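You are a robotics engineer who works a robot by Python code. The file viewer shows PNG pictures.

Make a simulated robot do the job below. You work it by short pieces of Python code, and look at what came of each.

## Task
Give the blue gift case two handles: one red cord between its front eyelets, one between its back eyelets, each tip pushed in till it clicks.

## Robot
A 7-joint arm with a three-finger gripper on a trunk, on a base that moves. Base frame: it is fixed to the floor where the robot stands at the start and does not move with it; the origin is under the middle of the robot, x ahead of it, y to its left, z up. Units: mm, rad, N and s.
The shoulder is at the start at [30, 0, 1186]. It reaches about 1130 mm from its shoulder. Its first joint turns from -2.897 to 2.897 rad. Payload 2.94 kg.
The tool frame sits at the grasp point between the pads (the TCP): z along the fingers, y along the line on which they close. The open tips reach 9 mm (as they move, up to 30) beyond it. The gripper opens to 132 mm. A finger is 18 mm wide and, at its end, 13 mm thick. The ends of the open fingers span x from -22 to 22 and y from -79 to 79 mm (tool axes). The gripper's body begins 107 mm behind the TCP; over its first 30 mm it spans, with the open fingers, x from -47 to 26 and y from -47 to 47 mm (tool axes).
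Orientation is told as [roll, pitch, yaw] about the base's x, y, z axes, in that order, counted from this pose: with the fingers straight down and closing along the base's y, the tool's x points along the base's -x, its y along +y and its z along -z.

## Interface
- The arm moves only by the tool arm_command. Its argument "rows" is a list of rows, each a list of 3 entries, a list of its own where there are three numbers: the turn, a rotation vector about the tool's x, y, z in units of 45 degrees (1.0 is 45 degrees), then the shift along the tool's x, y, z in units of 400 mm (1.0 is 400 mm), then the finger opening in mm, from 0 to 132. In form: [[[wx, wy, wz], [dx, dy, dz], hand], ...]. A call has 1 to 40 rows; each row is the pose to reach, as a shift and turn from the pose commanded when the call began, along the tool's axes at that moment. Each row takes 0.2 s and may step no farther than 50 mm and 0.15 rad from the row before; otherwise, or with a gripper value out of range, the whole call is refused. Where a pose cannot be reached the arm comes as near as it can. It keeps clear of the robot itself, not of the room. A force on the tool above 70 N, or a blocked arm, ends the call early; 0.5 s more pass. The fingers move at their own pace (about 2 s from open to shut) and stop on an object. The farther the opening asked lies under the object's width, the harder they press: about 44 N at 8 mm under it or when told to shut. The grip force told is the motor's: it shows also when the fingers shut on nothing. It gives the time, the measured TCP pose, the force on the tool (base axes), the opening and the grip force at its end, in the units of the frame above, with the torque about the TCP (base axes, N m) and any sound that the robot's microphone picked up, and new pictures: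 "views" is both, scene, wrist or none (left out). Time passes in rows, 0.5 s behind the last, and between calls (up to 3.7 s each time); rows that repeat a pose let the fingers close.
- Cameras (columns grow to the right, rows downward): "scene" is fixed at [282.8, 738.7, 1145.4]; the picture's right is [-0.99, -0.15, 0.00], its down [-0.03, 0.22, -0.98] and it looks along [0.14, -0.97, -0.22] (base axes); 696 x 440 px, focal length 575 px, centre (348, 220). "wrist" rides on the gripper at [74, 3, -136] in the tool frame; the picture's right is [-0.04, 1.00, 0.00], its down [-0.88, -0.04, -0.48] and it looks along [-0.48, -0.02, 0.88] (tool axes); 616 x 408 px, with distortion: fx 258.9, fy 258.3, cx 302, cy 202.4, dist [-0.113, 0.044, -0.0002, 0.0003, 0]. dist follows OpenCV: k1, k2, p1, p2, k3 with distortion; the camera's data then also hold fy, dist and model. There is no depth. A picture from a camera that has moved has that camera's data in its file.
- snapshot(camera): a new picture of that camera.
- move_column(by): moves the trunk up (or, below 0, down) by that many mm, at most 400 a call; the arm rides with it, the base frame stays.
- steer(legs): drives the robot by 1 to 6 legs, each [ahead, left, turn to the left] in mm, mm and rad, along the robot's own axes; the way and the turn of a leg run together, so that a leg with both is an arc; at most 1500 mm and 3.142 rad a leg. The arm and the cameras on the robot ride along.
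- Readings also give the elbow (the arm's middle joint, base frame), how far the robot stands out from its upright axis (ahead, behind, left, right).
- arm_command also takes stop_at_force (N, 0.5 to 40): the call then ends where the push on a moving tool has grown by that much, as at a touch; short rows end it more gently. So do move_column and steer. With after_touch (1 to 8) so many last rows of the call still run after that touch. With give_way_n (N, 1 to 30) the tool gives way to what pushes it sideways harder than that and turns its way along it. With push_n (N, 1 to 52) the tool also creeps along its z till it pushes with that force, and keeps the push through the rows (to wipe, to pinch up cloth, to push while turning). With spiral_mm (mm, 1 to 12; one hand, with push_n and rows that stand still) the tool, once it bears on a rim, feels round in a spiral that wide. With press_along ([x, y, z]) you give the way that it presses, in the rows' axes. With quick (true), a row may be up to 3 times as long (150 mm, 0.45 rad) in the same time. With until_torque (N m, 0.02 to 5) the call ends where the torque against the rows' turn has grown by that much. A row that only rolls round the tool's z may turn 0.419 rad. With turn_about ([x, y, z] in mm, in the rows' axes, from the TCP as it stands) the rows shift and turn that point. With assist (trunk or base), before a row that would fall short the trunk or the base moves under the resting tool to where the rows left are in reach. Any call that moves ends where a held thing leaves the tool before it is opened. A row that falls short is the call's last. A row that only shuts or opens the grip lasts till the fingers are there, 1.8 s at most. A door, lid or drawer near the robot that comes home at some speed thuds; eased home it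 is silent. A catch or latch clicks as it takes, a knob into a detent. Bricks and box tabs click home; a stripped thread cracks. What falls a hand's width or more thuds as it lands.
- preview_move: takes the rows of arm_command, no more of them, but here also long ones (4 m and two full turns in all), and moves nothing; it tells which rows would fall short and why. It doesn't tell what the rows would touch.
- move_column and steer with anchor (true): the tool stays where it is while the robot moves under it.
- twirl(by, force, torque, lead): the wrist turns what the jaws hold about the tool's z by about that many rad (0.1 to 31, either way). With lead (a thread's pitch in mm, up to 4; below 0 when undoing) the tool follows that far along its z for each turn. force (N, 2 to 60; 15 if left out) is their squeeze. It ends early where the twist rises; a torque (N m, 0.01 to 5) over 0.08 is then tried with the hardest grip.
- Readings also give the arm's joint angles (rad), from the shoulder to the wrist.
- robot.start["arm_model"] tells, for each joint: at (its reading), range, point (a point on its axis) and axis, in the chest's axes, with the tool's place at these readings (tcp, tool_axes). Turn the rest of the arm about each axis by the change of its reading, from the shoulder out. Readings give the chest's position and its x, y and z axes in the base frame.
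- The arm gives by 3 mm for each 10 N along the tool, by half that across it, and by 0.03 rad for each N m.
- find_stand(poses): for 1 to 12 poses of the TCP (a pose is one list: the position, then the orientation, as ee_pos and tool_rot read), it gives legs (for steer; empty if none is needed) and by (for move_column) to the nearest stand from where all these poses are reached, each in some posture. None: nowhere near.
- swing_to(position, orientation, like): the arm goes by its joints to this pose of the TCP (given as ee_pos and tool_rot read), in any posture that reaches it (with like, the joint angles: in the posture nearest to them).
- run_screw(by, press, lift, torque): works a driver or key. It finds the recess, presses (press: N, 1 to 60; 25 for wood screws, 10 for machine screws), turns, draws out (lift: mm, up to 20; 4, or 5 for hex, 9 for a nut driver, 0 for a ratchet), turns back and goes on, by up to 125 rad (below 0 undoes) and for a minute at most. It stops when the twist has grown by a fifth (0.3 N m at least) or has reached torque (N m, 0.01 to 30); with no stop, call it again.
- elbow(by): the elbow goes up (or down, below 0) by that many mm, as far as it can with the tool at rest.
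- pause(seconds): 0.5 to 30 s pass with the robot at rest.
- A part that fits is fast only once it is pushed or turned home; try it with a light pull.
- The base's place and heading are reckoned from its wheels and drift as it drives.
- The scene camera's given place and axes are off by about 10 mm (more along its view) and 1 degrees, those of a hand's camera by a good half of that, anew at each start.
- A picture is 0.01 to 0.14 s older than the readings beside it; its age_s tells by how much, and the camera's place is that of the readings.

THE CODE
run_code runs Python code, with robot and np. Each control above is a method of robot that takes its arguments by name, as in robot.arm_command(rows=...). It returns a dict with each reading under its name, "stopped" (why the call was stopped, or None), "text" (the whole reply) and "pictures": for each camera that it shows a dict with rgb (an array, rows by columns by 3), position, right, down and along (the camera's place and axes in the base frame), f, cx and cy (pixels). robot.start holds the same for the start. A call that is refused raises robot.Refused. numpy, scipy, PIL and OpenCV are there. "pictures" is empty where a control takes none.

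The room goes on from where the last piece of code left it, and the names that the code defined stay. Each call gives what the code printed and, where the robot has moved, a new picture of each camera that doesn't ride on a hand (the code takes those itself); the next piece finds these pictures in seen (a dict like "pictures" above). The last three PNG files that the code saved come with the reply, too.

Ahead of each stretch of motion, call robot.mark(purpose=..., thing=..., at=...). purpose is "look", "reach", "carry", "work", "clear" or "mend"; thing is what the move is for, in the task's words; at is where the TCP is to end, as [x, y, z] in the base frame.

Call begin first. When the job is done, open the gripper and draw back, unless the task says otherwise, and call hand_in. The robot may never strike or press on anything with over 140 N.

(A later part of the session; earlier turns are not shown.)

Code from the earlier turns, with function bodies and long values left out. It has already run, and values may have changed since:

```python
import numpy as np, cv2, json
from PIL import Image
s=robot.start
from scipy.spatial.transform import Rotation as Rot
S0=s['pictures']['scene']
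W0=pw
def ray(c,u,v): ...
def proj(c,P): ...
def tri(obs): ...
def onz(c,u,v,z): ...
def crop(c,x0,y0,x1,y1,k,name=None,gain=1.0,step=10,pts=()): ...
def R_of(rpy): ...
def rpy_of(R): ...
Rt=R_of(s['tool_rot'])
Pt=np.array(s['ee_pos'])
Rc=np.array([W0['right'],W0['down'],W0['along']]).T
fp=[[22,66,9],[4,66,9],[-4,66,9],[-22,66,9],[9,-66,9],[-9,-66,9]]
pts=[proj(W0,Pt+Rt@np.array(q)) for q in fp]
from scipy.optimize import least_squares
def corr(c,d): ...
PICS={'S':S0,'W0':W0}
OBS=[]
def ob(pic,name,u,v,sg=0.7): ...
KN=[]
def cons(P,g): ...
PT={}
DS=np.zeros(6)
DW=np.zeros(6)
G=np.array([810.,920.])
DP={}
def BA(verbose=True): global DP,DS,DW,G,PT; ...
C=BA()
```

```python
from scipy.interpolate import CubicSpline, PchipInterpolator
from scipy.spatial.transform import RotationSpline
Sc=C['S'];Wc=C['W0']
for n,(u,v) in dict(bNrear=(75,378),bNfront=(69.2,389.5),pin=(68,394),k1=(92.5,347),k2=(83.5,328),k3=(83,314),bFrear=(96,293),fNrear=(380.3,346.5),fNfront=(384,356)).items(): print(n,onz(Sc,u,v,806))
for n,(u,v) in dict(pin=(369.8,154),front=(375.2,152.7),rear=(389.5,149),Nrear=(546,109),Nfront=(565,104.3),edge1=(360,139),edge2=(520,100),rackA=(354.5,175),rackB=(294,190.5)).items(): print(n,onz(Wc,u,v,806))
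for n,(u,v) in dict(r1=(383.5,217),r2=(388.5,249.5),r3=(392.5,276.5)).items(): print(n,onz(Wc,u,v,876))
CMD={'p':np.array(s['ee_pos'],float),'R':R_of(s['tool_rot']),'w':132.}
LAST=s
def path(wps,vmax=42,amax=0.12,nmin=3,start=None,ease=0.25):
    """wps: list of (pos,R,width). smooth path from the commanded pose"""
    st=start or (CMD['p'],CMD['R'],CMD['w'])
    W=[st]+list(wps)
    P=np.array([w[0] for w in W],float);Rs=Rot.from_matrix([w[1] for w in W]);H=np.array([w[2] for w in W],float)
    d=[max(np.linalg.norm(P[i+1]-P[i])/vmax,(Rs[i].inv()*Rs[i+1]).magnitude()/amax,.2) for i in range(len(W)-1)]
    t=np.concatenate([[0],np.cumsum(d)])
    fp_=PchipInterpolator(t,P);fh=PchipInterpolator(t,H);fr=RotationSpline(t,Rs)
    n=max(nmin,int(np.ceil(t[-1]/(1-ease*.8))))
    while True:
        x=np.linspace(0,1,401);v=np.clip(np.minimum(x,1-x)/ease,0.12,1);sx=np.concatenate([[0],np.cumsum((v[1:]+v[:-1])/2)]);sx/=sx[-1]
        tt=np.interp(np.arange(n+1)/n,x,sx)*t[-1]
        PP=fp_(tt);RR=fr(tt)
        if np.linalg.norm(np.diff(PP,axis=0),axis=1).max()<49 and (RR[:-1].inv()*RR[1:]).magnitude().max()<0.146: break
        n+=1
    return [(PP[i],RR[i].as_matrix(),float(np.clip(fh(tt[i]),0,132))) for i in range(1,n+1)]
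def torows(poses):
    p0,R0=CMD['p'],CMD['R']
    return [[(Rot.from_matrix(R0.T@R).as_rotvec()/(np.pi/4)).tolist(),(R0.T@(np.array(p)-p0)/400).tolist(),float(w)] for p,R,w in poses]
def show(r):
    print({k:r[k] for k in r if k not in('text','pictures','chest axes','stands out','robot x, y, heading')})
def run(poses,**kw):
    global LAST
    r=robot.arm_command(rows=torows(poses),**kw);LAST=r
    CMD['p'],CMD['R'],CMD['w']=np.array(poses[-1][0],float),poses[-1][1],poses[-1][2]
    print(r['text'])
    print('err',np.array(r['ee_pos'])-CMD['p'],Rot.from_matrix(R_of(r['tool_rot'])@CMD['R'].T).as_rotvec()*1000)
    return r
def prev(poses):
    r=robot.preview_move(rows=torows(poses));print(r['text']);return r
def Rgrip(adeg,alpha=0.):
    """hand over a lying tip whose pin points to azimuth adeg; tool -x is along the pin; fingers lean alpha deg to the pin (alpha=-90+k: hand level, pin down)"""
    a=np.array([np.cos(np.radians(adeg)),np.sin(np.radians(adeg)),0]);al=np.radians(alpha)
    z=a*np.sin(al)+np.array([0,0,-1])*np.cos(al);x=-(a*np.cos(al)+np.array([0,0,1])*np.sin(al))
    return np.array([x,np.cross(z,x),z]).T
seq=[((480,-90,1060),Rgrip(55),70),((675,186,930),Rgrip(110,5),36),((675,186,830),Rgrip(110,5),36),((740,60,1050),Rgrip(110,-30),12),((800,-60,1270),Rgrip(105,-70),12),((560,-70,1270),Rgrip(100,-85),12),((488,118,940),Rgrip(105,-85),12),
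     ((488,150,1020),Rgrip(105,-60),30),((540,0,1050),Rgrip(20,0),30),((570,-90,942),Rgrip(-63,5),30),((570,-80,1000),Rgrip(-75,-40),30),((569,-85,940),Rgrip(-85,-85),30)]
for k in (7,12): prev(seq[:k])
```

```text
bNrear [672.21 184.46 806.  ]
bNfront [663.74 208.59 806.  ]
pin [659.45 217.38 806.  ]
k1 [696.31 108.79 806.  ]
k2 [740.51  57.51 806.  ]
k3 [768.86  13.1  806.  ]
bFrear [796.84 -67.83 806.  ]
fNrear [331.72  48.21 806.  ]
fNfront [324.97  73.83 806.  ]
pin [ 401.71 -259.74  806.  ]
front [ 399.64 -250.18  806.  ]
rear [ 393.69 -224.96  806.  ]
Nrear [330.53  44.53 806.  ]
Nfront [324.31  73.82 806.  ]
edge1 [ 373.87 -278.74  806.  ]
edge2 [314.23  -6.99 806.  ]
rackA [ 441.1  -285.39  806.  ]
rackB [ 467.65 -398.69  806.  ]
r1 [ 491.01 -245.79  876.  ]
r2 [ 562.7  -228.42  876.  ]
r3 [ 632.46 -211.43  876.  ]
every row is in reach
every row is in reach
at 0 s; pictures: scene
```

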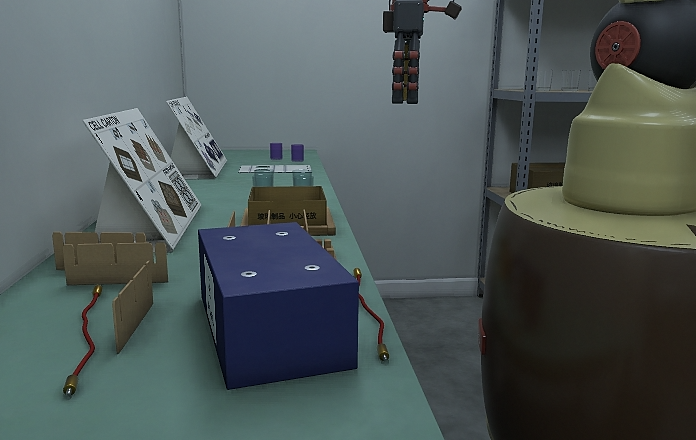

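```python
CAMP=np.array([74,3,-136.]);CAMR=Rt.T@Rc
def camat(p,R):
    c=dict(W0);c['position']=np.array(p)+R@CAMP;c['right'],c['down'],c['along']=(R@CAMR).T
    return corr(c,DW)
c=camat((490,-90,1075),Rgrip(55))
print([proj(c,PT[n]) for n in ('eFN','eBN','eFF','eBF','bN0','bF0')])
robot.mark(purpose='reach',thing='left tip of the back red cord',at=[672,187,830])
r=run(path([((490,-90,1075),Rgrip(55),100)]),views='both')
PICS['W1']=r['pictures']['wrist'];S1=r['pictures']['scene'];r1=r
c=corr(PICS['W1'],DW)
crop(c,0,0,616,408,2,'a.png',gain=1.2,step=50,pts=[proj(c,PT[n]) for n in PT if (PT[n]-c['position'])@c['along']>50])
```

```text
[array([412.29, 192.01]), array([378.73, 237.23]), array([291.99, 134.51]), array([266.25, 190.75]), array([315.82, 279.56]), array([175.45, 225.71])]
time_s: 3.8
ee_pos: [490.6, -88.8, 1074.8]
tool_rot: [0.0, 0.007, 0.958]
contact_force: [-0.5, 0.6, -1.0]
wrist_torque: [-0.01, -0.01, -0.02]
width: 107.3
grip_force: 0.0
joint angles: [0.19, -0.014, 0.466, 1.859, -0.005, 0.831, -1.145]
elbow: [160.4, -23.7, 1595.9]
joints allow a turn about the tool's z of: [4.014, -1.745]
trunk travel left (down, up): [-250.0, 290.0]
robot x, y, heading: [-2.5, -2.1, -0.004]
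stands out: [556.0, 270.0, 275.0, 270.0]
chest position: [5.3, 0.9, 1184.6]
chest axes: [[1.0, 0.0, -0.0036], [0.0, 1.0, -0.0003], [0.0036, 0.0003, 1.0]]
err [ 0.6  1.2 -0.2] [-5.73  4.02 -1.93]
at 4 s; pictures: scene, a.png
```

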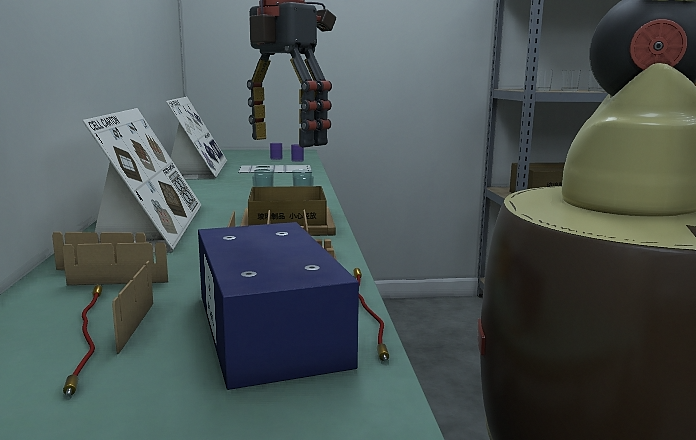

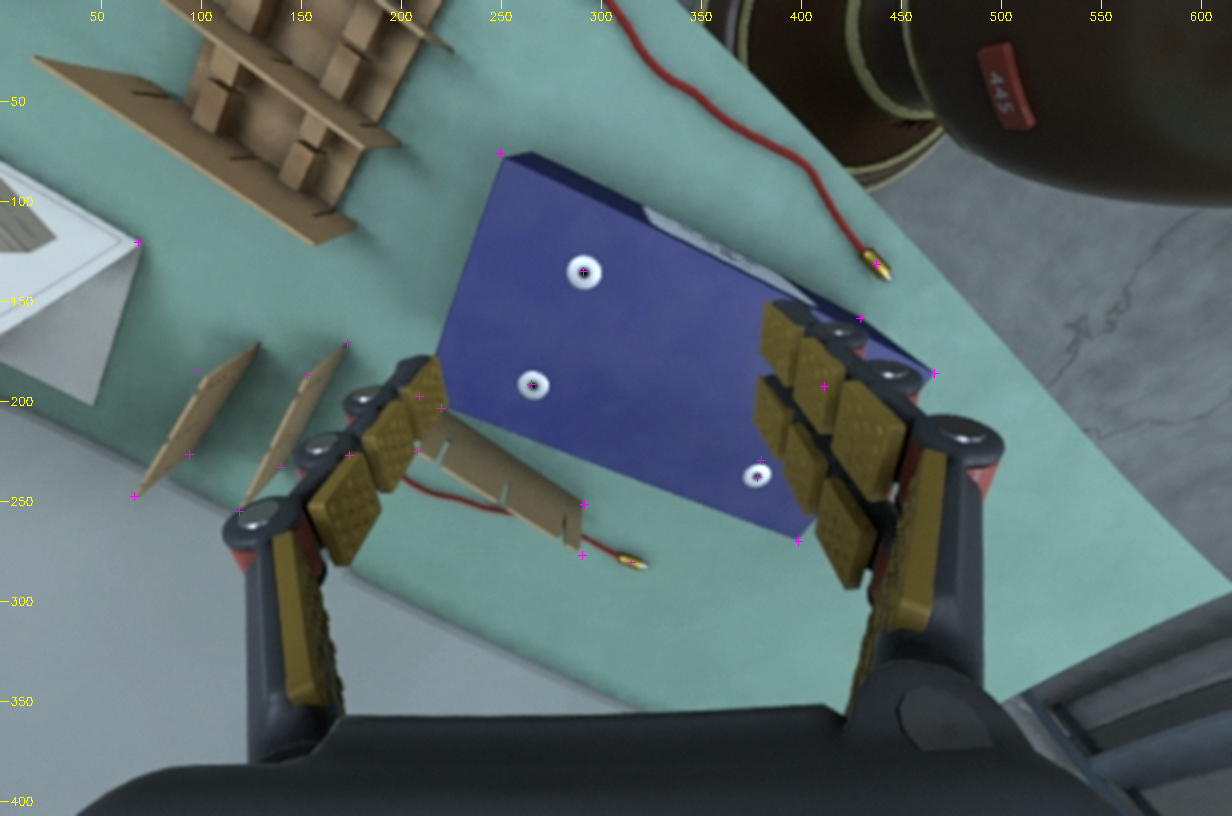

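```python
def snap(name):
    w=robot.snapshot(camera='wrist');PICS[name]=w['pictures']['wrist'];return corr(PICS[name],DW)
def toolpose(c):
    Rr=np.array([c['right'],c['down'],c['along']]).T@CAMR.T
    return np.array(c['position'])-Rr@CAMP,Rr
old=PICS['W1'];c=snap('W1');print(old['position'],PICS['W1']['position'],old['along']*100,PICS['W1']['along']*100,toolpose(PICS['W1'])[0],rpy_of(toolpose(PICS['W1'])[1])*1000)
def eyelet(c,uv,rad=14):
    x0,y0=int(uv[0])-rad,int(uv[1])-rad
    im=c['rgb'][y0:y0+2*rad+1,x0:x0+2*rad+1].astype(np.float32)
    g=cv2.resize(im[...,1],None,fx=8,fy=8,interpolation=cv2.INTER_CUBIC)
    bg=np.median(g[[0,-1]]);hi=np.percentile(g,97);m=(g>(bg+hi)/2).astype(np.uint8)
    cs,h=cv2.findContours(m,cv2.RETR_CCOMP,cv2.CHAIN_APPROX_NONE)
    cs=sorted(cs,key=cv2.contourArea,reverse=True)[:2];out=[]
    for k in cs:
        (x,y),(a,b),t=cv2.fitEllipse(k);out.append([(x+.5)/8-.5+x0,(y+.5)/8-.5+y0,a/8,b/8])
    return np.array(out)
for n in ('eFF','eBF','eBN'):
    e=eyelet(c,proj(c,PT[n]),12);print(n,e,proj(c,PT[n]))
for n in ('eFN','eBN'):
    print(n,eyelet(W0,proj(Wc,PT[n]),12))
for n in ('eFN','eBN','eFF','eBF'):
    print(n,eyelet(S0,proj(Sc,PT[n]),10))
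crop(c,230,60,480,290,4,'a.png',gain=1.3)
crop(c,100,160,340,300,6,'b.png',gain=1.4)
S1=robot.snapshot(camera='scene')['pictures']['scene']
crop(S1,235,0,345,155,6,'c.png',gain=1.7)
```

```text
[ 445.7 -147.6 1211.1] [ 444.5 -147.5 1211. ] [ 28.79  37.32 -88.19] [ 29.38  37.3  -88.  ] [ 489.46  -89.2  1074.78] [ -2.15   3.22 958.55]
eFF [[292.75 134.47  15.52  16.84]
 [292.33 135.15   6.32   6.44]] [291.52 134.73]
eBF [[267.24 190.91  13.04  15.17]
 [266.88 191.63   5.13   5.86]] [265.89 191.05]
eBN [[379.3  236.47  10.39  13.21]
 [378.84 237.21   4.     4.96]] [378.66 237.65]
eFN [[592.37 180.61   9.38  16.56]
 [592.5  181.36   3.6    6.42]]
eBN [[592.44 219.29   8.24  15.03]
 [592.48 219.92   2.8    5.32]]
eFN [[311.7  267.24   4.93  14.43]
 [311.51 266.93   2.1    6.65]]
eBN [[248.54 273.66   5.21  15.07]
 [248.2  273.29   2.29   7.02]]
eFF [[281.72 233.21   3.45  12.1 ]
 [281.39 232.94   1.35   5.45]]
eBF [[229.02 237.35   3.79  12.1 ]
 [228.81 237.     1.46   5.8 ]]
at 4 s; pictures: a.png, b.png, c.png
```

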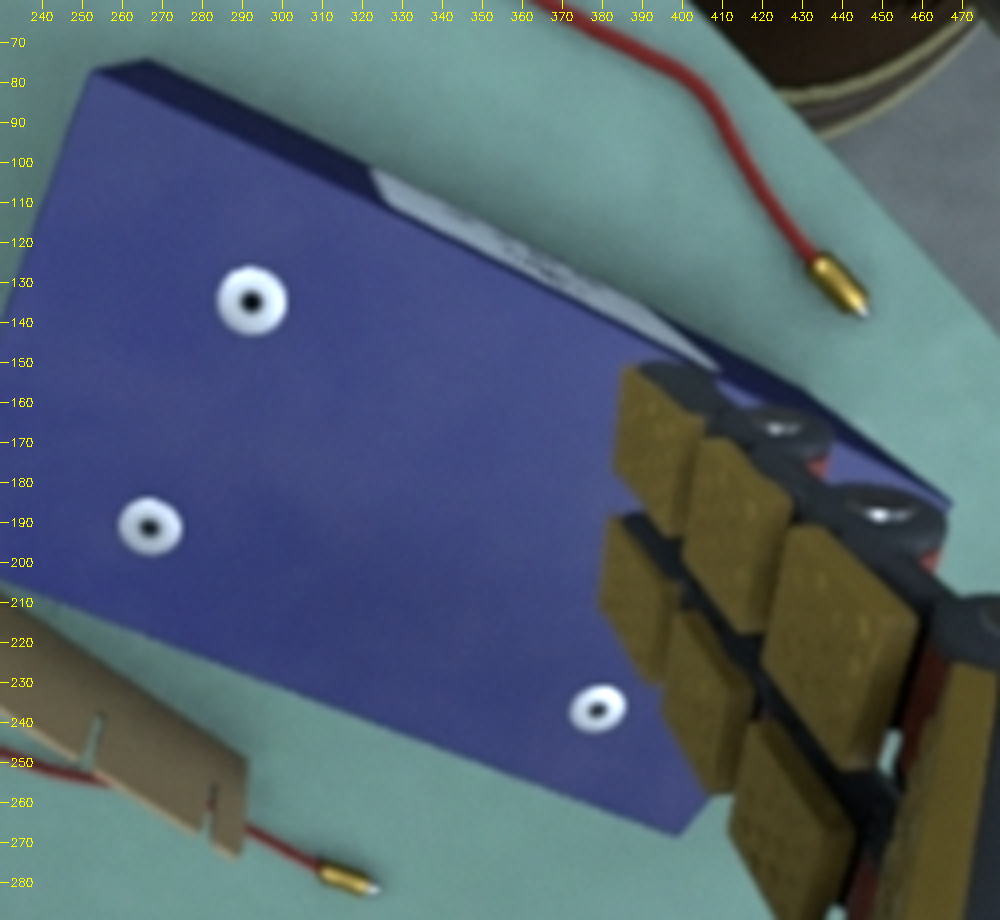

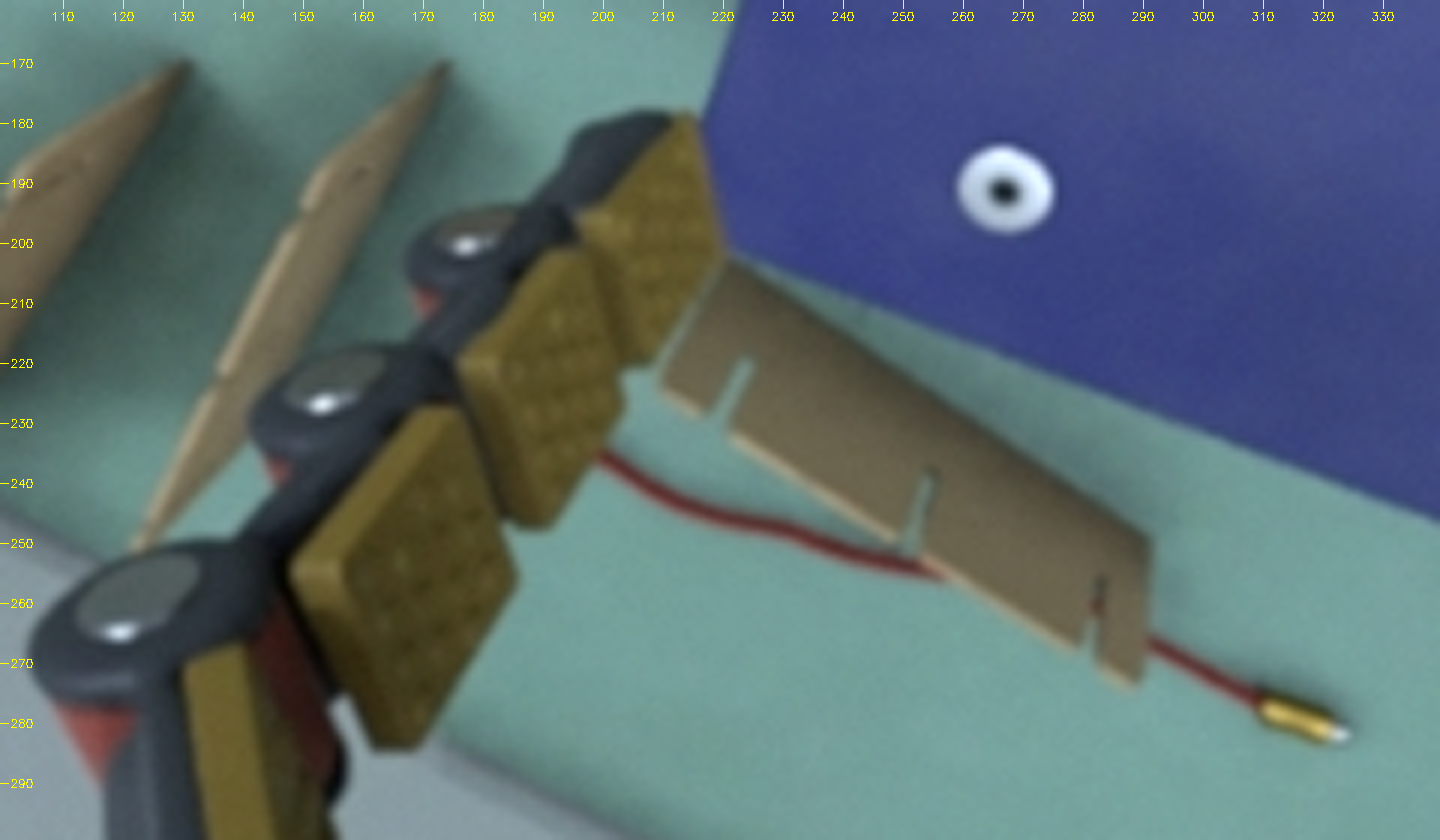

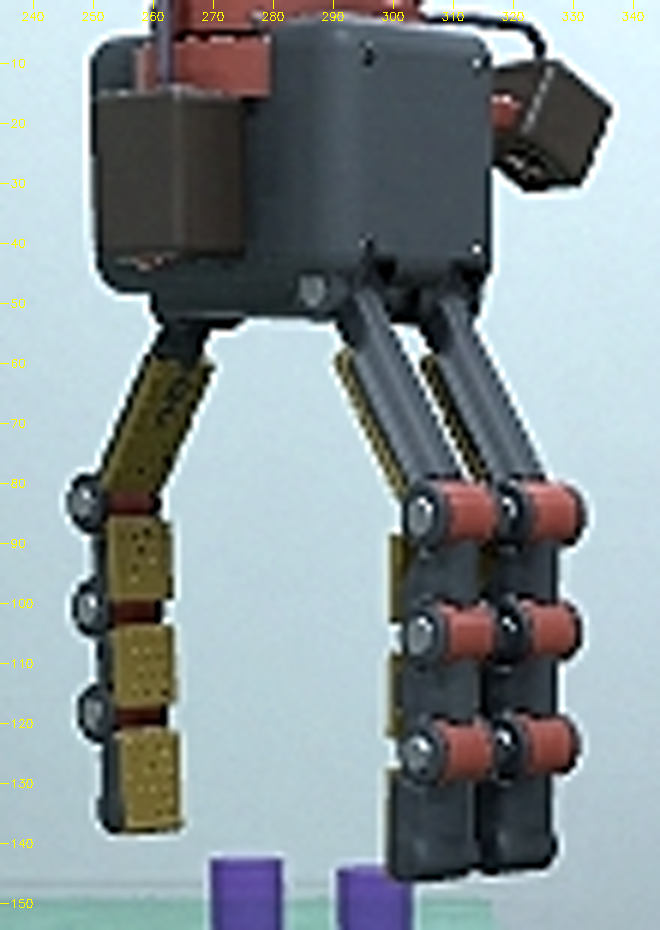

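```python
def seto(pic,name,u,v,sg=.7):
    global OBS
    OBS=[o for o in OBS if not(o[0]==pic and o[1]==name)];ob(pic,name,u,v,sg)
for n,u,v in [('eFF',292.33,135.15),('eBF',266.88,191.63),('eBN',378.84,237.21)]: seto('W1',n,u,v,.3)
seto('W0','eFN',592.5,181.36,.3);seto('W0','eBN',592.48,219.92,.3)
for n,u,v in [('eFN',311.51,266.93),('eBN',248.2,273.29),('eFF',281.39,232.94),('eBF',228.81,237.0)]: seto('S',n,u,v,.25)
for n,u,v in [('cFF',252,77),('cFN',468,185),('cBN',399,268.7),('fN0',438,130),('bN0',315.5,279.3),('d1n',291.5,249.5),('d1nt',289.5,274.5),('d1ft',209.5,224),('d2b',174,169.5),('d2u',153,187.5),('d2t',122,251)]: seto('W1',n,u,v,.9)
OBS=[o for o in OBS if not(o[0]=='W0' and o[1]=='d3t')]
C=BA()
def tooltoim(q): 
    return proj(camat(np.zeros(3),np.eye(3)),np.array(q,float))
def fittip(uvs,w0):
    xs=[22,4,-4,-22,9,-9];sg=[1,1,1,1,-1,-1]
    f=lambda x:np.concatenate([tooltoim([xs[i],sg[i]*x[0]/2,x[1]])-uvs[i] for i in range(6) if uvs[i] is not None])
    so=least_squares(f,[w0,20]);return so.x,so.fun
print();print(fittip([(409.5,156),(406,183.5),(404,195.5),(400.5,218.5),(192.5,186),(198.5,210)],132))
print(fittip([(385.5,151),(382.5,176.5),(382,188.5),(379,210.5),(215.5,178.5),(221,201)],100))
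Sc=C['S'];p1,R1=toolpose(PICS['W1'])
print([proj(Sc,p1+R1@np.array(q)) for q in ([-22,50,19],[22,63,19],[9,-50,19],[-9,-63,19])])
```

```text
cost 16.54820267365501 n 80 DS [ 0.08 -1.97  5.12] [-22.9   13.22  -9.28] DW [3.1  1.16 2.72] [-2.3  -0.09  4.12] sd [0.64 0.64 0.88] [3.01 2.84 2.9 ] G [799.45 912.56] [2.29 1.64]
bF0 [802.17 -79.94 806.59] +- [3.07 2.86 2.41] [('S', [-0.1, 0.1]), ('W0', [-0.2, -0.2])]
bN0 [671.44 194.09 806.42] +- [2.2  3.02 2.42] [('S', [0.0, 0.0]), ('W1', [-0.1, 0.1])]
bot1 [356.1   95.28 799.45] +- [1.33 1.92 2.33] [('S', [-0.3, -0.0]), ('W0', [0.1, -0.5])]
bot2 [496.38 168.11 799.68] +- [1.43 2.55 2.36] [('S', [0.0, 0.2])]
cBF [632.67 -96.   912.57] +- [1.85 2.   1.69] [('S', [0.0, 0.0])]
cBN [496.33 168.38 912.26] +- [1.37 2.46 1.72] [('S', [-0.0, -0.5]), ('W1', [0.0, 0.2])]
cFF [ 492.26 -169.02  912.64] +- [1.12 1.21 1.68] [('S', [-0.2, 0.2]), ('W1', [0.0, -0.1])]
cFN [356.01  95.38 912.39] +- [1.21 1.87 1.69] [('S', [0.1, -0.3]), ('W1', [-0.2, 0.3])]
card [ 782.92 -320.84  803.5 ] +- [3.44 2.85 2.89] [('S', [-0.2, -0.2]), ('W0', [-0.0, -0.3])]
cartB [ 669.36 -474.11  878.62] +- [3.92 2.72 3.31] [('S', [0.2, 0.2]), ('W0', [0.0, 0.1])]
cartF [ 502.56 -517.1   879.42] +- [3.13 2.74 3.76] [('S', [-0.9, -0.6]), ('W0', [-0.0, -0.4])]
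d1f [697.46 -58.62 799.58] +- [2.27 2.13 2.37] [('S', [-0.2, 0.2])]
d1ft [697.8  -58.33 870.44] +- [2.24 1.98 2.14] [('S', [0.2, 0.0]), ('W1', [-0.2, -0.0])]
d1n [664.8  103.68 799.13] +- [2.   2.48 2.37] [('S', [0.2, -0.3]), ('W1', [-0.2, 0.1])]
d1nt [664.47 103.05 871.59] +- [1.98 2.47 2.14] [('S', [-0.1, 0.2]), ('W1', [0.2, 0.6])]
d2b [ 717.34 -156.06  799.46] +- [2.46 1.83 2.35] [('S', [0.0, -0.2]), ('W0', [-0.3, -0.4]), ('W1', [-0.1, 0.1])]
d2c [ 877.78 -113.58  799.28] +- [3.39 2.51 2.38] [('S', [0.4, -0.3])]
d2t [ 877.18 -114.16  867.39] +- [3.39 2.39 2.55] [('S', [-0.1, 1.8]), ('W0', [-0.0, 0.1]), ('W1', [-0.4, 1.8])]
d2u [ 717.32 -156.22  869.11] +- [2.44 1.86 2.19] [('S', [-0.5, -0.4]), ('W1', [0.8, -1.0])]
d3c [ 943.32 -181.98  799.45] +- [4.76 4.61 2.39] [('S', [0.2, -0.0])]
d3t [ 943.09 -182.15  869.81] +- [4.82 4.7  2.89] [('S', [-0.5, 0.1])]
d3u [ 779.87 -208.98  869.81] +- [5.55 9.26 3.06] [('S', [0.0, 0.0])]
eBF [568.57 -57.49 913.66] +- [1.27 1.19 1.64] [('W1', [0.0, -0.1]), ('S', [-0.1, 0.1])]
eBN [491.32  93.33 913.55] +- [1.1  1.82 1.67] [('W1', [-0.1, -0.0]), ('W0', [-0.0, -0.0]), ('S', [0.1, -0.1])]
eFF [497.7  -93.93 913.63] +- [0.94 0.96 1.63] [('W1', [0.0, -0.0]), ('S', [-0.0, 0.1])]
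eFN [420.41  56.89 913.55] +- [0.95 1.59 1.63] [('W0', [0.1, 0.0]), ('S', [0.0, 0.1])]
fF0 [ 396.89 -238.58  806.4 ] +- [1.51 1.85 2.32] [('S', [0.2, -0.0]), ('W0', [0.0, 0.2])]
fN0 [327.5   57.19 806.65] +- [1.36 1.81 2.33] [('S', [-0.1, 0.2]), ('W0', [-0.6, 0.4]), ('W1', [0.8, 0.1])]
fr [ 479.72 -505.39  816.78] +- [2.58 3.55 3.15] [('S', [0.1, 0.1]), ('W0', [0.0, 0.3])]
W0 [0.1 0.3]; W0 [-0.5  0.6]; W0 [-0.3  0. ]; W0 [-0.6  1. ]; W0 [ 0.3 -0.2]; W0 [1.  0.6]; S [-0.2  0.1]; S [-0.  -0.4]; S [3. 0.]; 
(array([131.86,   8.35]), array([-0.09, -0.56, -0.7 ,  0.02, -0.46, -0.4 , -0.79,  0.78, -1.46, -0.69, -0.64,  0.36]))
(array([109.1 ,  19.56]), array([-0.7 , -0.77, -0.36,  0.5 , -1.02, -0.4 , -0.54,  0.89, -1.33, -1.26, -1.46,  0.45]))
[array([296.36, 144.36]), array([325.7 , 142.75]), array([267.45, 137.  ]), array([252.74, 137.14])]
at 4 s; pictures: none, as the robot has not moved
```

```python
r=run(path([((640,135,1005),Rgrip(98,2),50),((673.5,187,885),Rgrip(109,3),30)]))
c=snap('W2');print(toolpose(PICS['W2'])[0])
crop(c,0,0,616,408,2,'a.png',gain=1.2,step=50,pts=[proj(c,PT[n]) for n in PT if (PT[n]-c['position'])@c['along']>50])
crop(c,250,100,370,230,8,'b.png',gain=1.3)
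S2=robot.snapshot(camera='scene')['pictures']['scene']
crop(S2,10,200,150,405,5,'c.png',gain=1.7)
```

```text
time_s: 7.9
ee_pos: [670.1, 183.4, 887.2]
tool_rot: [0.0, -0.051, 1.904]
contact_force: [0.0, -0.2, 0.4]
wrist_torque: [-0.03, 0.01, 0.03]
width: 31.1
grip_force: 0.1
joint angles: [-0.26, 0.632, 0.461, 1.3, 0.072, 0.749, -1.698]
elbow: [369.0, 90.0, 1430.9]
joints allow a turn about the tool's z of: [4.712, -1.222]
trunk travel left (down, up): [-250.0, 290.0]
robot x, y, heading: [-2.5, -2.1, -0.004]
stands out: [735.0, 270.0, 278.0, 270.0]
chest position: [5.9, 3.1, 1185.9]
chest axes: [[1.0, 0.0, -0.0056], [0.0, 1.0, -0.0022], [0.0056, 0.0022, 1.0]]
err [-3.4 -3.6  2.2] [-1.29 -0.44  1.59]
[670.68 184.29 885.44]
at 8 s; pictures: scene, a.png, b.png, c.png
```

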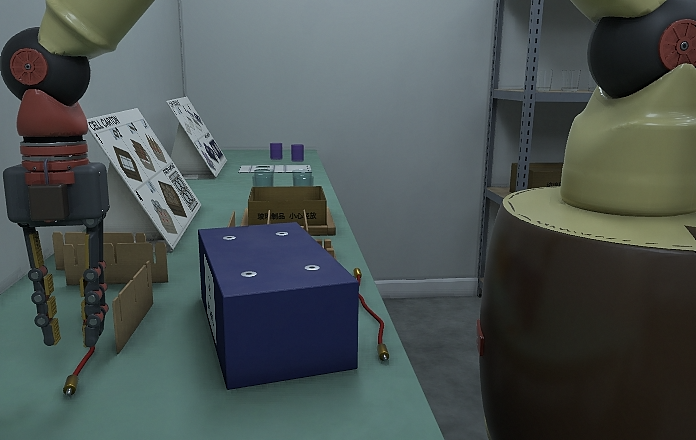

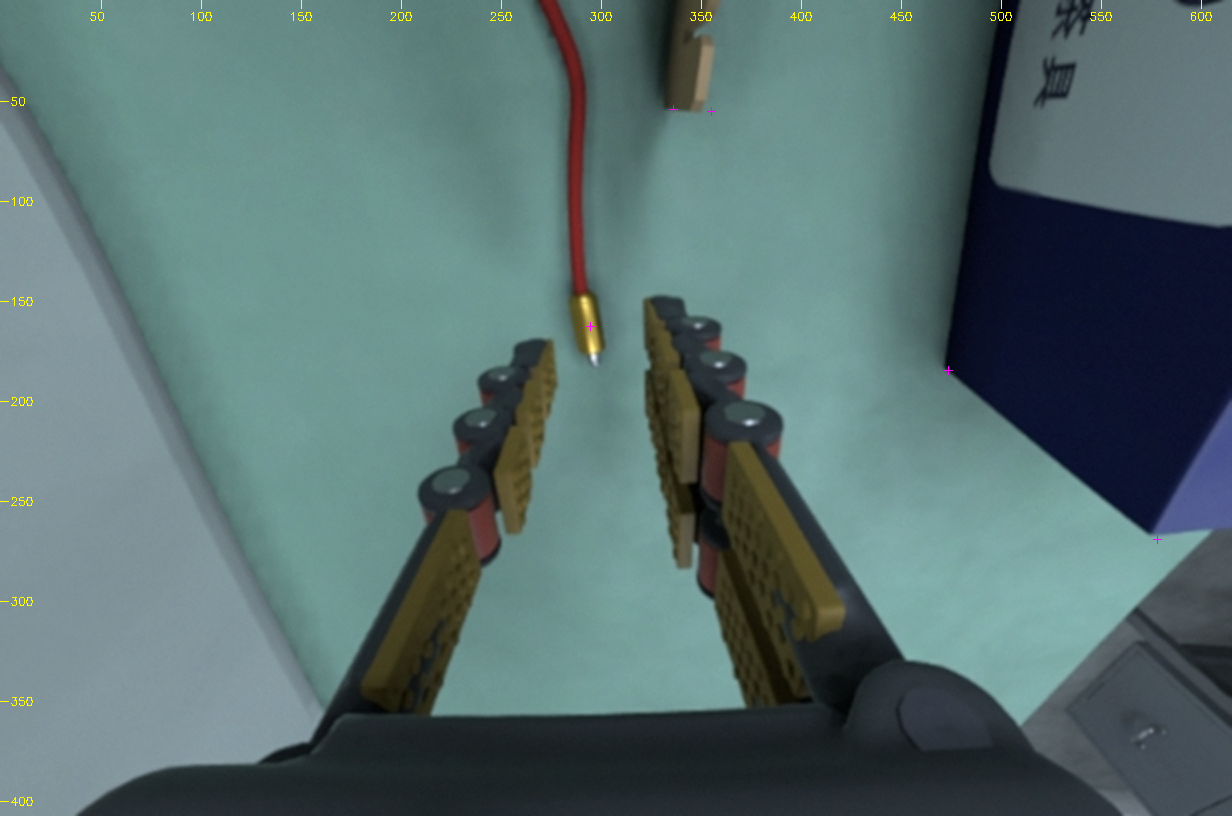

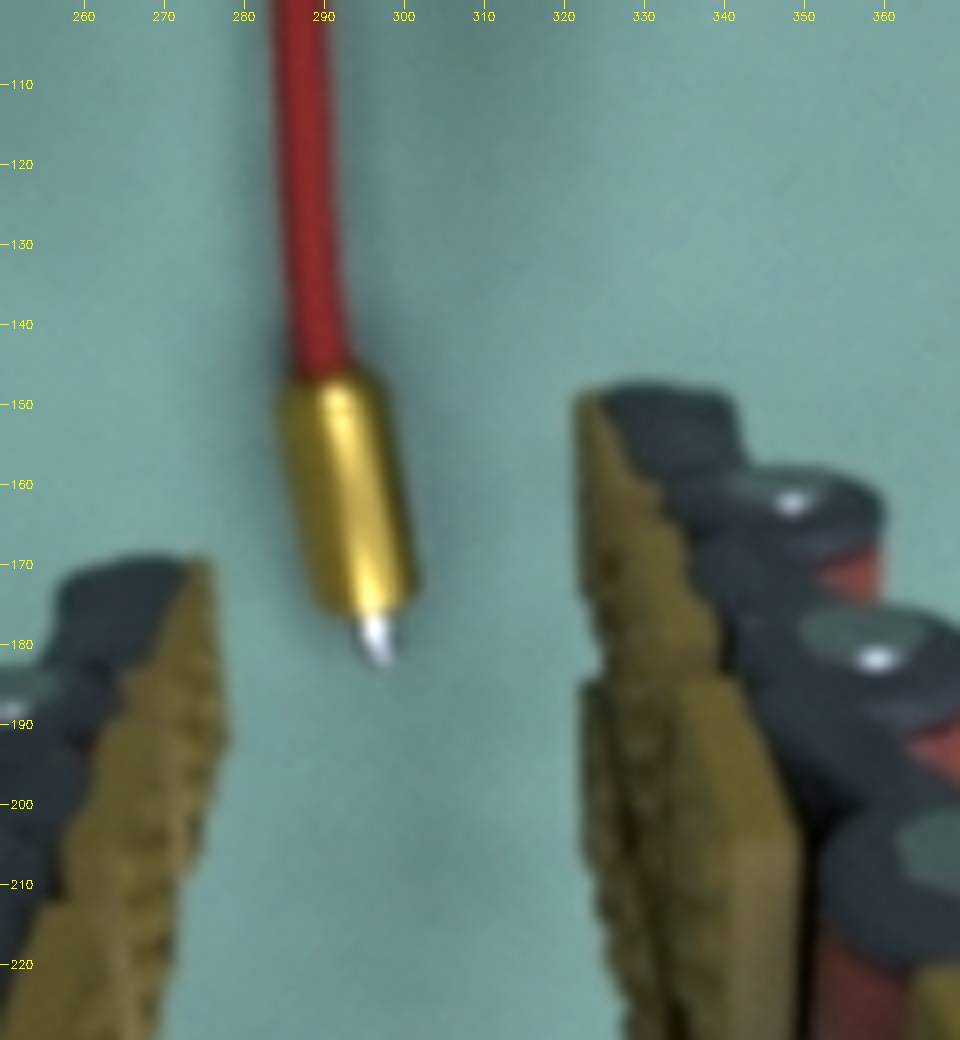

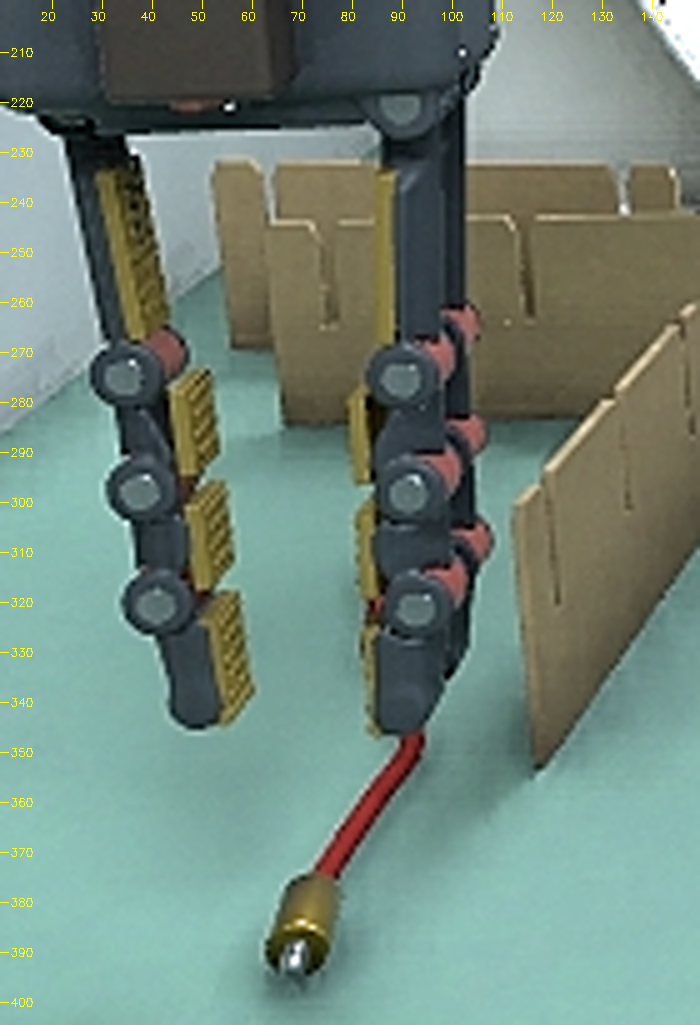

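```python
seto('W2','bot2',473.3,185,.8);seto('W2','cBN',575.5,266.5,.8);seto('W2','bN0',293.2,161,.8)
C=BA(False);Sc=C['S']
def basis(a):
    a=a/np.linalg.norm(a);b=np.cross(a,[0.3,0.2,1.] if abs(a[2])<.8 else [1.,0,0]);b/=np.linalg.norm(b);return a,b,np.cross(a,b)
def cyl_hull(c,ctr,a,s0,s1,rad):
    a,b,d=basis(np.array(a,float));t=np.linspace(0,2*np.pi,48,endpoint=False)
    ring=np.outer(np.cos(t),b)*rad+np.outer(np.sin(t),d)*rad
    uv=proj(c,np.vstack([ctr+a*s0+ring,ctr+a*s1+ring])).astype(np.float32)
    return cv2.convexHull(uv)[:,0]
def brass_contour(c,uv,rad=30,thr=None):
    x0,y0=max(0,int(uv[0])-rad),max(0,int(uv[1])-rad)
    im=cv2.resize(c['rgb'][y0:y0+2*rad,x0:x0+2*rad].astype(np.float32),None,fx=6,fy=6,interpolation=cv2.INTER_CUBIC)
    R_,G_,B_=im[...,0],im[...,1],im[...,2]
    m=(((G_-B_)/(G_+10)>(thr or .3))&(R_>G_*.9)&(R_<G_*1.8)).astype(np.uint8)
    m=cv2.morphologyEx(m,cv2.MORPH_OPEN,np.ones((7,7),np.uint8))
    cs,_=cv2.findContours(m,cv2.RETR_EXTERNAL,cv2.CHAIN_APPROX_NONE)
    q=((uv[0]-x0+.5)*6,(uv[1]-y0+.5)*6)
    k=max([k for k in cs if cv2.contourArea(k)>300],key=lambda k:cv2.pointPolygonTest(k,q,True))
    h=cv2.convexHull(k)[:,0].astype(float);h=np.vstack([h,h[:1]])
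    L=np.concatenate([[0],np.cumsum(np.linalg.norm(np.diff(h,axis=0),axis=1))]);t=np.linspace(0,L[-1],80,endpoint=False)
    return (np.stack([np.interp(t,L,h[:,0]),np.interp(t,L,h[:,1])],1)+.5)/6-.5+[x0,y0]
def adir(az,el=0): az,el=np.radians([az,el]);return np.array([np.cos(az)*np.cos(el),np.sin(az)*np.cos(el),np.sin(el)])
def sd_hull(h,pts):
    h=np.asarray(h,float);e=np.roll(h,-1,0)-h;ok=np.linalg.norm(e,axis=1)>1e-4;h=h[ok];e=e[ok]
    n=np.stack([e[:,1],-e[:,0]],1);n/=np.linalg.norm(n,axis=1)[:,None]
    if ((h-h.mean(0))*n).sum()<0:n=-n
    return ((pts[:,None]-h[None])*n[None]).sum(2).max(1)
def overlay(c,box,k,hulls,name=None,gain=1.3,pts=()):
    im=crop(c,*box,k,gain=gain,pts=pts)
    for h in hulls: cv2.polylines(im,[np.round(((np.array(h)-box[:2])+.5)*k*16).astype(np.int32)],True,(255,0,255),1,cv2.LINE_AA,4)
    if name: Image.fromarray(im).save(name)
    return im
cw=C['W2'];cs_=corr(S2,DS)
kw=brass_contour(cw,(293,161));ks=brass_contour(cs_,(70,383),thr=.2)
def f(x):
    a=adir(x[3]);return np.concatenate([sd_hull(cyl_hull(cw,x[:3],a,-x[4]/2,x[4]/2,x[5]),kw),.5*sd_hull(cyl_hull(cs_,x[:3],a,-x[4]/2,x[4]/2,x[5]),ks),[(x[2]-G[0]-x[5])*.5]])
so=least_squares(f,[*PT['bN0'],109,27,6],diff_step=1e-4,loss='soft_l1',f_scale=.4);x=so.x;print(x,np.std(so.fun))
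a=adir(x[3]);hs=lambda c:[cyl_hull(c,x[:3],a,-x[4]/2,x[4]/2,x[5]),cyl_hull(c,x[:3],a,x[4]/2,x[4]/2+10,2.7)]
Image.fromarray(np.hstack([overlay(cw,(270,135,320,195),14,hs(cw)),overlay(cs_,(45,355,95,415),14,hs(cs_))])).save('a.png')
print(fittip([(321.5,148.5),(322,174),(322.3,184.5),(322.7,206),(275.5,169),(278,192)],31))
p2,R2=toolpose(PICS['W2'])
qs=[[-22,15.5,29],[-22,28.5,29],[-9,-15.5,29],[9,-15.5,29],[-9,-28.5,29]]
crop(cs_,30,300,120,360,12,'b.png',gain=1.7,pts=[proj(cs_,p2+R2@np.array(q)) for q in qs])
cf=corr(W0,DW);print('front far pin len',np.linalg.norm(onz(cf,369.8,154,806)-onz(cf,375.2,152.7,806)))
```

```text
cost 18.40145376303764 n 86 DS [-0.99 -1.09  4.04] [-22.46  14.19  -9.11] DW [3.27 1.39 2.53] [-1.31 -1.62  4.79] sd [0.61 0.6  0.88] [2.67 2.42 2.43] G [798.61 911.83] [1.33 0.95]
[673.19 193.87 804.26 115.64  24.13   5.56] 0.4649375839564838
(array([31.59, 29.39]), array([-0.25, -0.61, -0.33, -0.48, -0.47, -0.31, -0.56,  0.66, -0.77, -0.24, -0.8 ,  0.55]))
front far pin len 9.780883076383038
at 8 s; pictures: a.png, b.png
```

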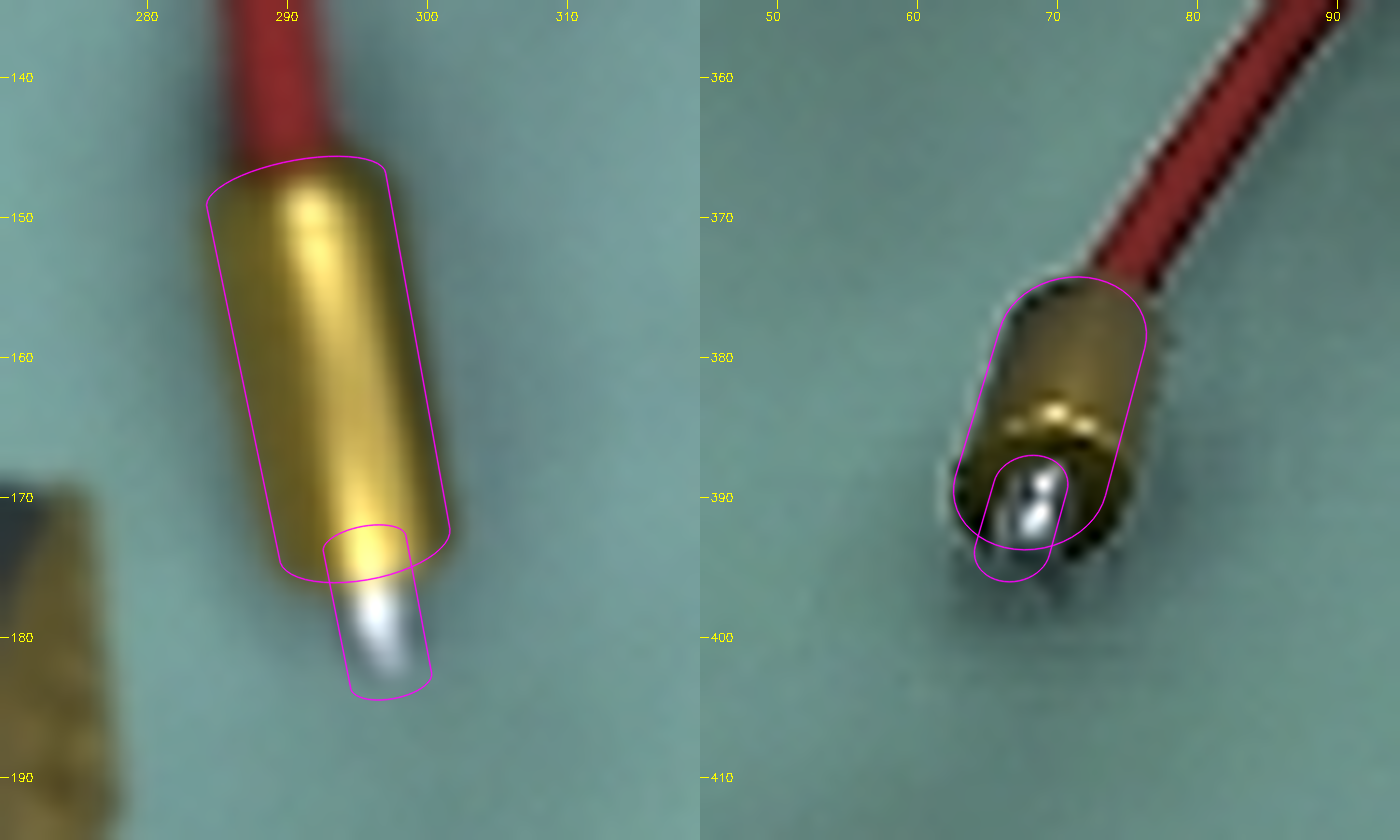

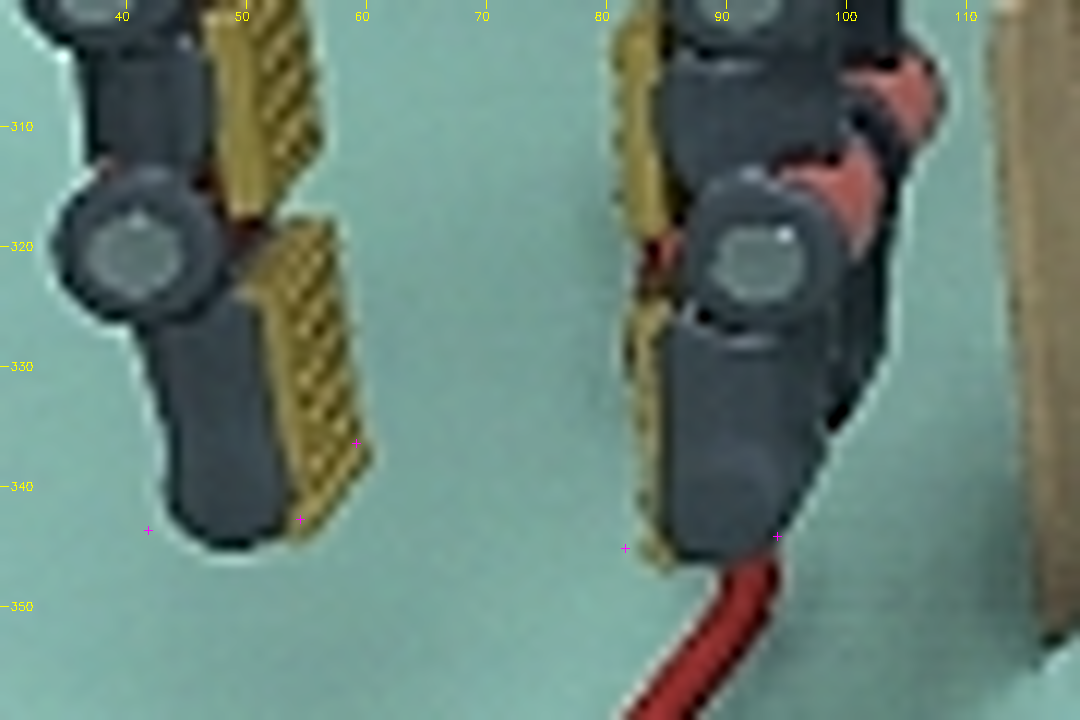

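```python
def rebase(name):
    p,R=toolpose(PICS[name]);U,_,Vt=np.linalg.svd(R);CMD['p'],CMD['R']=p,U@Vt
FL,FR=24.5,5.8
def fit_lying(c,guess,az,z,rad=34,thr=None,name=None):
    k=brass_contour(c,proj(c,guess),rad,thr)
    f=lambda x:sd_hull(cyl_hull(c,np.array([x[0],x[1],z]),adir(x[2]),-x[3]/2,x[3]/2,x[4]),k)
    so=least_squares(f,[guess[0],guess[1],az,FL,FR],diff_step=1e-4,loss='soft_l1',f_scale=.4);x=so.x
    ctr=np.array([x[0],x[1],z]);a=adir(x[2]);u,v=proj(c,ctr).astype(int)
    if name: overlay(c,(max(0,u-45),max(0,v-45),u+45,v+45),10,[cyl_hull(c,ctr,a,-x[3]/2,x[3]/2,x[4]),cyl_hull(c,ctr,a,x[3]/2,x[3]/2+10,2.6)],name)
    print('lying',ctr,'az %.1f L %.1f r %.2f rms %.2f'%(x[2],x[3],x[4],np.std(so.fun)));return ctr,x[2]
ctr,az=fit_lying(cw,x[:3],116,804.6)
OFF=11.3
def grasp_pose(ctr,az,alpha=3,lift=0.,zt=None):
    R=Rgrip(az,alpha);zt=ctr[2]-6 if zt is None else zt
    tipc=np.array(ctr)-adir(az)*OFF+R[:,2]*0;tipc[2]=zt+22*np.sin(np.radians(alpha))+lift
    tipc=tipc+adir(az)*(6-22*np.sin(np.radians(alpha)))*np.tan(np.radians(alpha))
    return tipc-R[:,2]*29.7,R
rebase('W2')
p,R=grasp_pose(ctr,az,lift=5);print(p)
r=run(path([(p,R,26)],vmax=22))
c=snap('W3');print(toolpose(PICS['W3'])[0]-p)
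ctr3,az3=fit_lying(c,ctr,az,804.6,name='a.png')
crop(c,230,90,380,240,6,'b.png',gain=1.4)
```

```text
lying [673.32 193.83 804.6 ] az 115.6 L 24.1 r 5.61 rms 0.22
[678.76 182.47 834.41]
time_s: 9.0
ee_pos: [680.2, 183.9, 836.0]
tool_rot: [-0.006, -0.052, 2.012]
contact_force: [0.2, -1.0, 0.2]
wrist_torque: [-0.02, 0.0, 0.0]
width: 25.4
grip_force: 0.0
joint angles: [-0.253, 0.723, 0.475, 1.243, 0.084, 0.702, -1.824]
elbow: [387.7, 93.5, 1395.6]
joints allow a turn about the tool's z of: [4.712, -1.047]
trunk travel left (down, up): [-250.0, 290.0]
robot x, y, heading: [-2.5, -2.1, -0.004]
stands out: [744.0, 270.0, 278.0, 270.0]
chest position: [6.7, 3.3, 1185.6]
chest axes: [[1.0, 0.0, -0.0062], [0.0, 1.0, -0.0024], [0.0062, 0.0024, 1.0]]
err [1.44 1.43 1.59] [ 2.25 -5.57 -5.38]
[-0.66  1.55 -0.89]
lying [671.56 194.51 804.6 ] az 115.7 L 23.4 r 5.86 rms 0.24
at 9 s; pictures: scene, a.png, b.png
```

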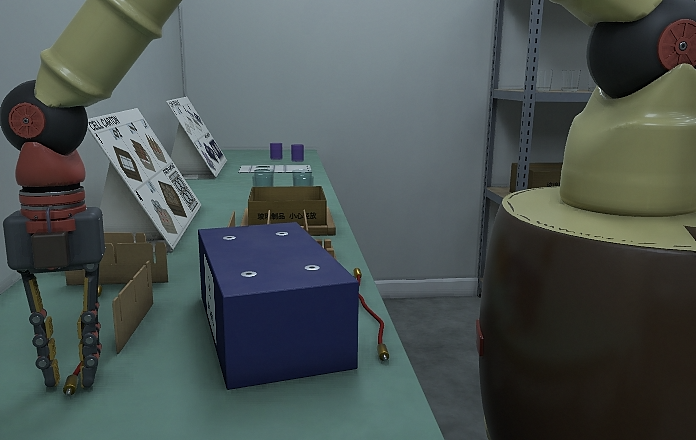

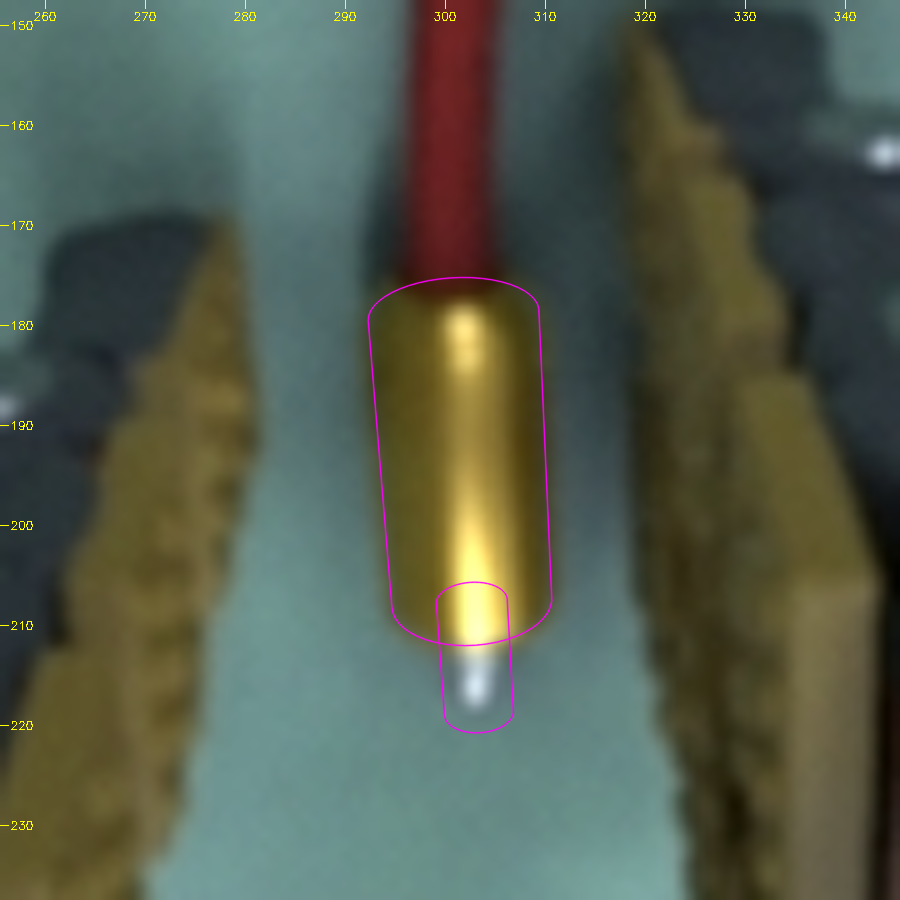

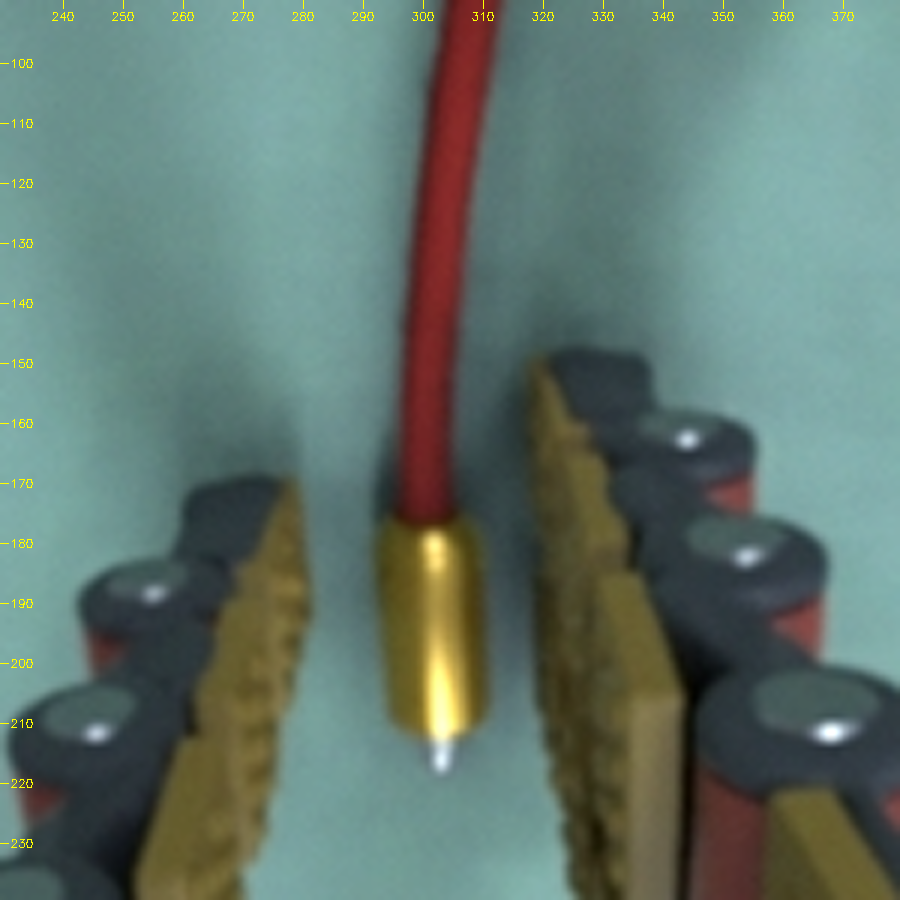

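```python
FL,FR=24.,5.9
rebase('W3');print('in tool',CMD['R'].T@(ctr3-CMD['p']))
OFF=11.3
p,R=grasp_pose(ctr3,az3,lift=5);print(p-CMD['p'])
poses=[(np.array([p[0],p[1],CMD['p'][2]-1.1*i]),R,26) for i in range(1,9)]
r=run(poses,stop_at_force=2.5)
c=snap('W4');print(toolpose(PICS['W4'])[0])
ctr4,az4=fit_lying(c,ctr3,az3,804.6,name='a.png')
rebase('W4');print('in tool',CMD['R'].T@(ctr4-CMD['p']))
S4=robot.snapshot(camera='scene')['pictures']['scene']
crop(S4,30,345,110,410,12,'b.png',gain=1.7)
```

```text
in tool [-10.81   1.49  29.5 ]
[-1.08 -0.86  0.89]
time_s: 10.8
ee_pos: [679.8, 184.5, 830.3]
tool_rot: [-0.003, -0.052, 2.02]
contact_force: [1.1, -0.1, 0.3]
wrist_torque: [-0.03, -0.02, 0.01]
width: 25.4
grip_force: 0.1
joint angles: [-0.253, 0.731, 0.476, 1.239, 0.082, 0.698, -1.829]
elbow: [390.8, 91.9, 1397.1]
joints allow a turn about the tool's z of: [4.712, -1.047]
trunk travel left (down, up): [-250.0, 290.0]
robot x, y, heading: [-2.5, -2.1, -0.004]
stands out: [744.0, 270.0, 278.0, 270.0]
chest position: [6.4, 3.3, 1185.5]
chest axes: [[1.0, 0.0, -0.006], [0.0, 1.0, -0.0023], [0.006, 0.0023, 1.0]]
stopped in row 7: the force on the tool changed by as much as was asked; the commanded pose now lies on the row's line, as far along as the tool got
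err [2.77 1.34 5.58] [ 0.98 -2.86  0.36]
[679.36 183.48 831.47]
lying [672.82 194.97 804.6 ] az 115.9 L 24.0 r 5.90 rms 0.24
in tool [-11.91   0.94  27.47]
at 11 s; pictures: scene, a.png, b.png
```

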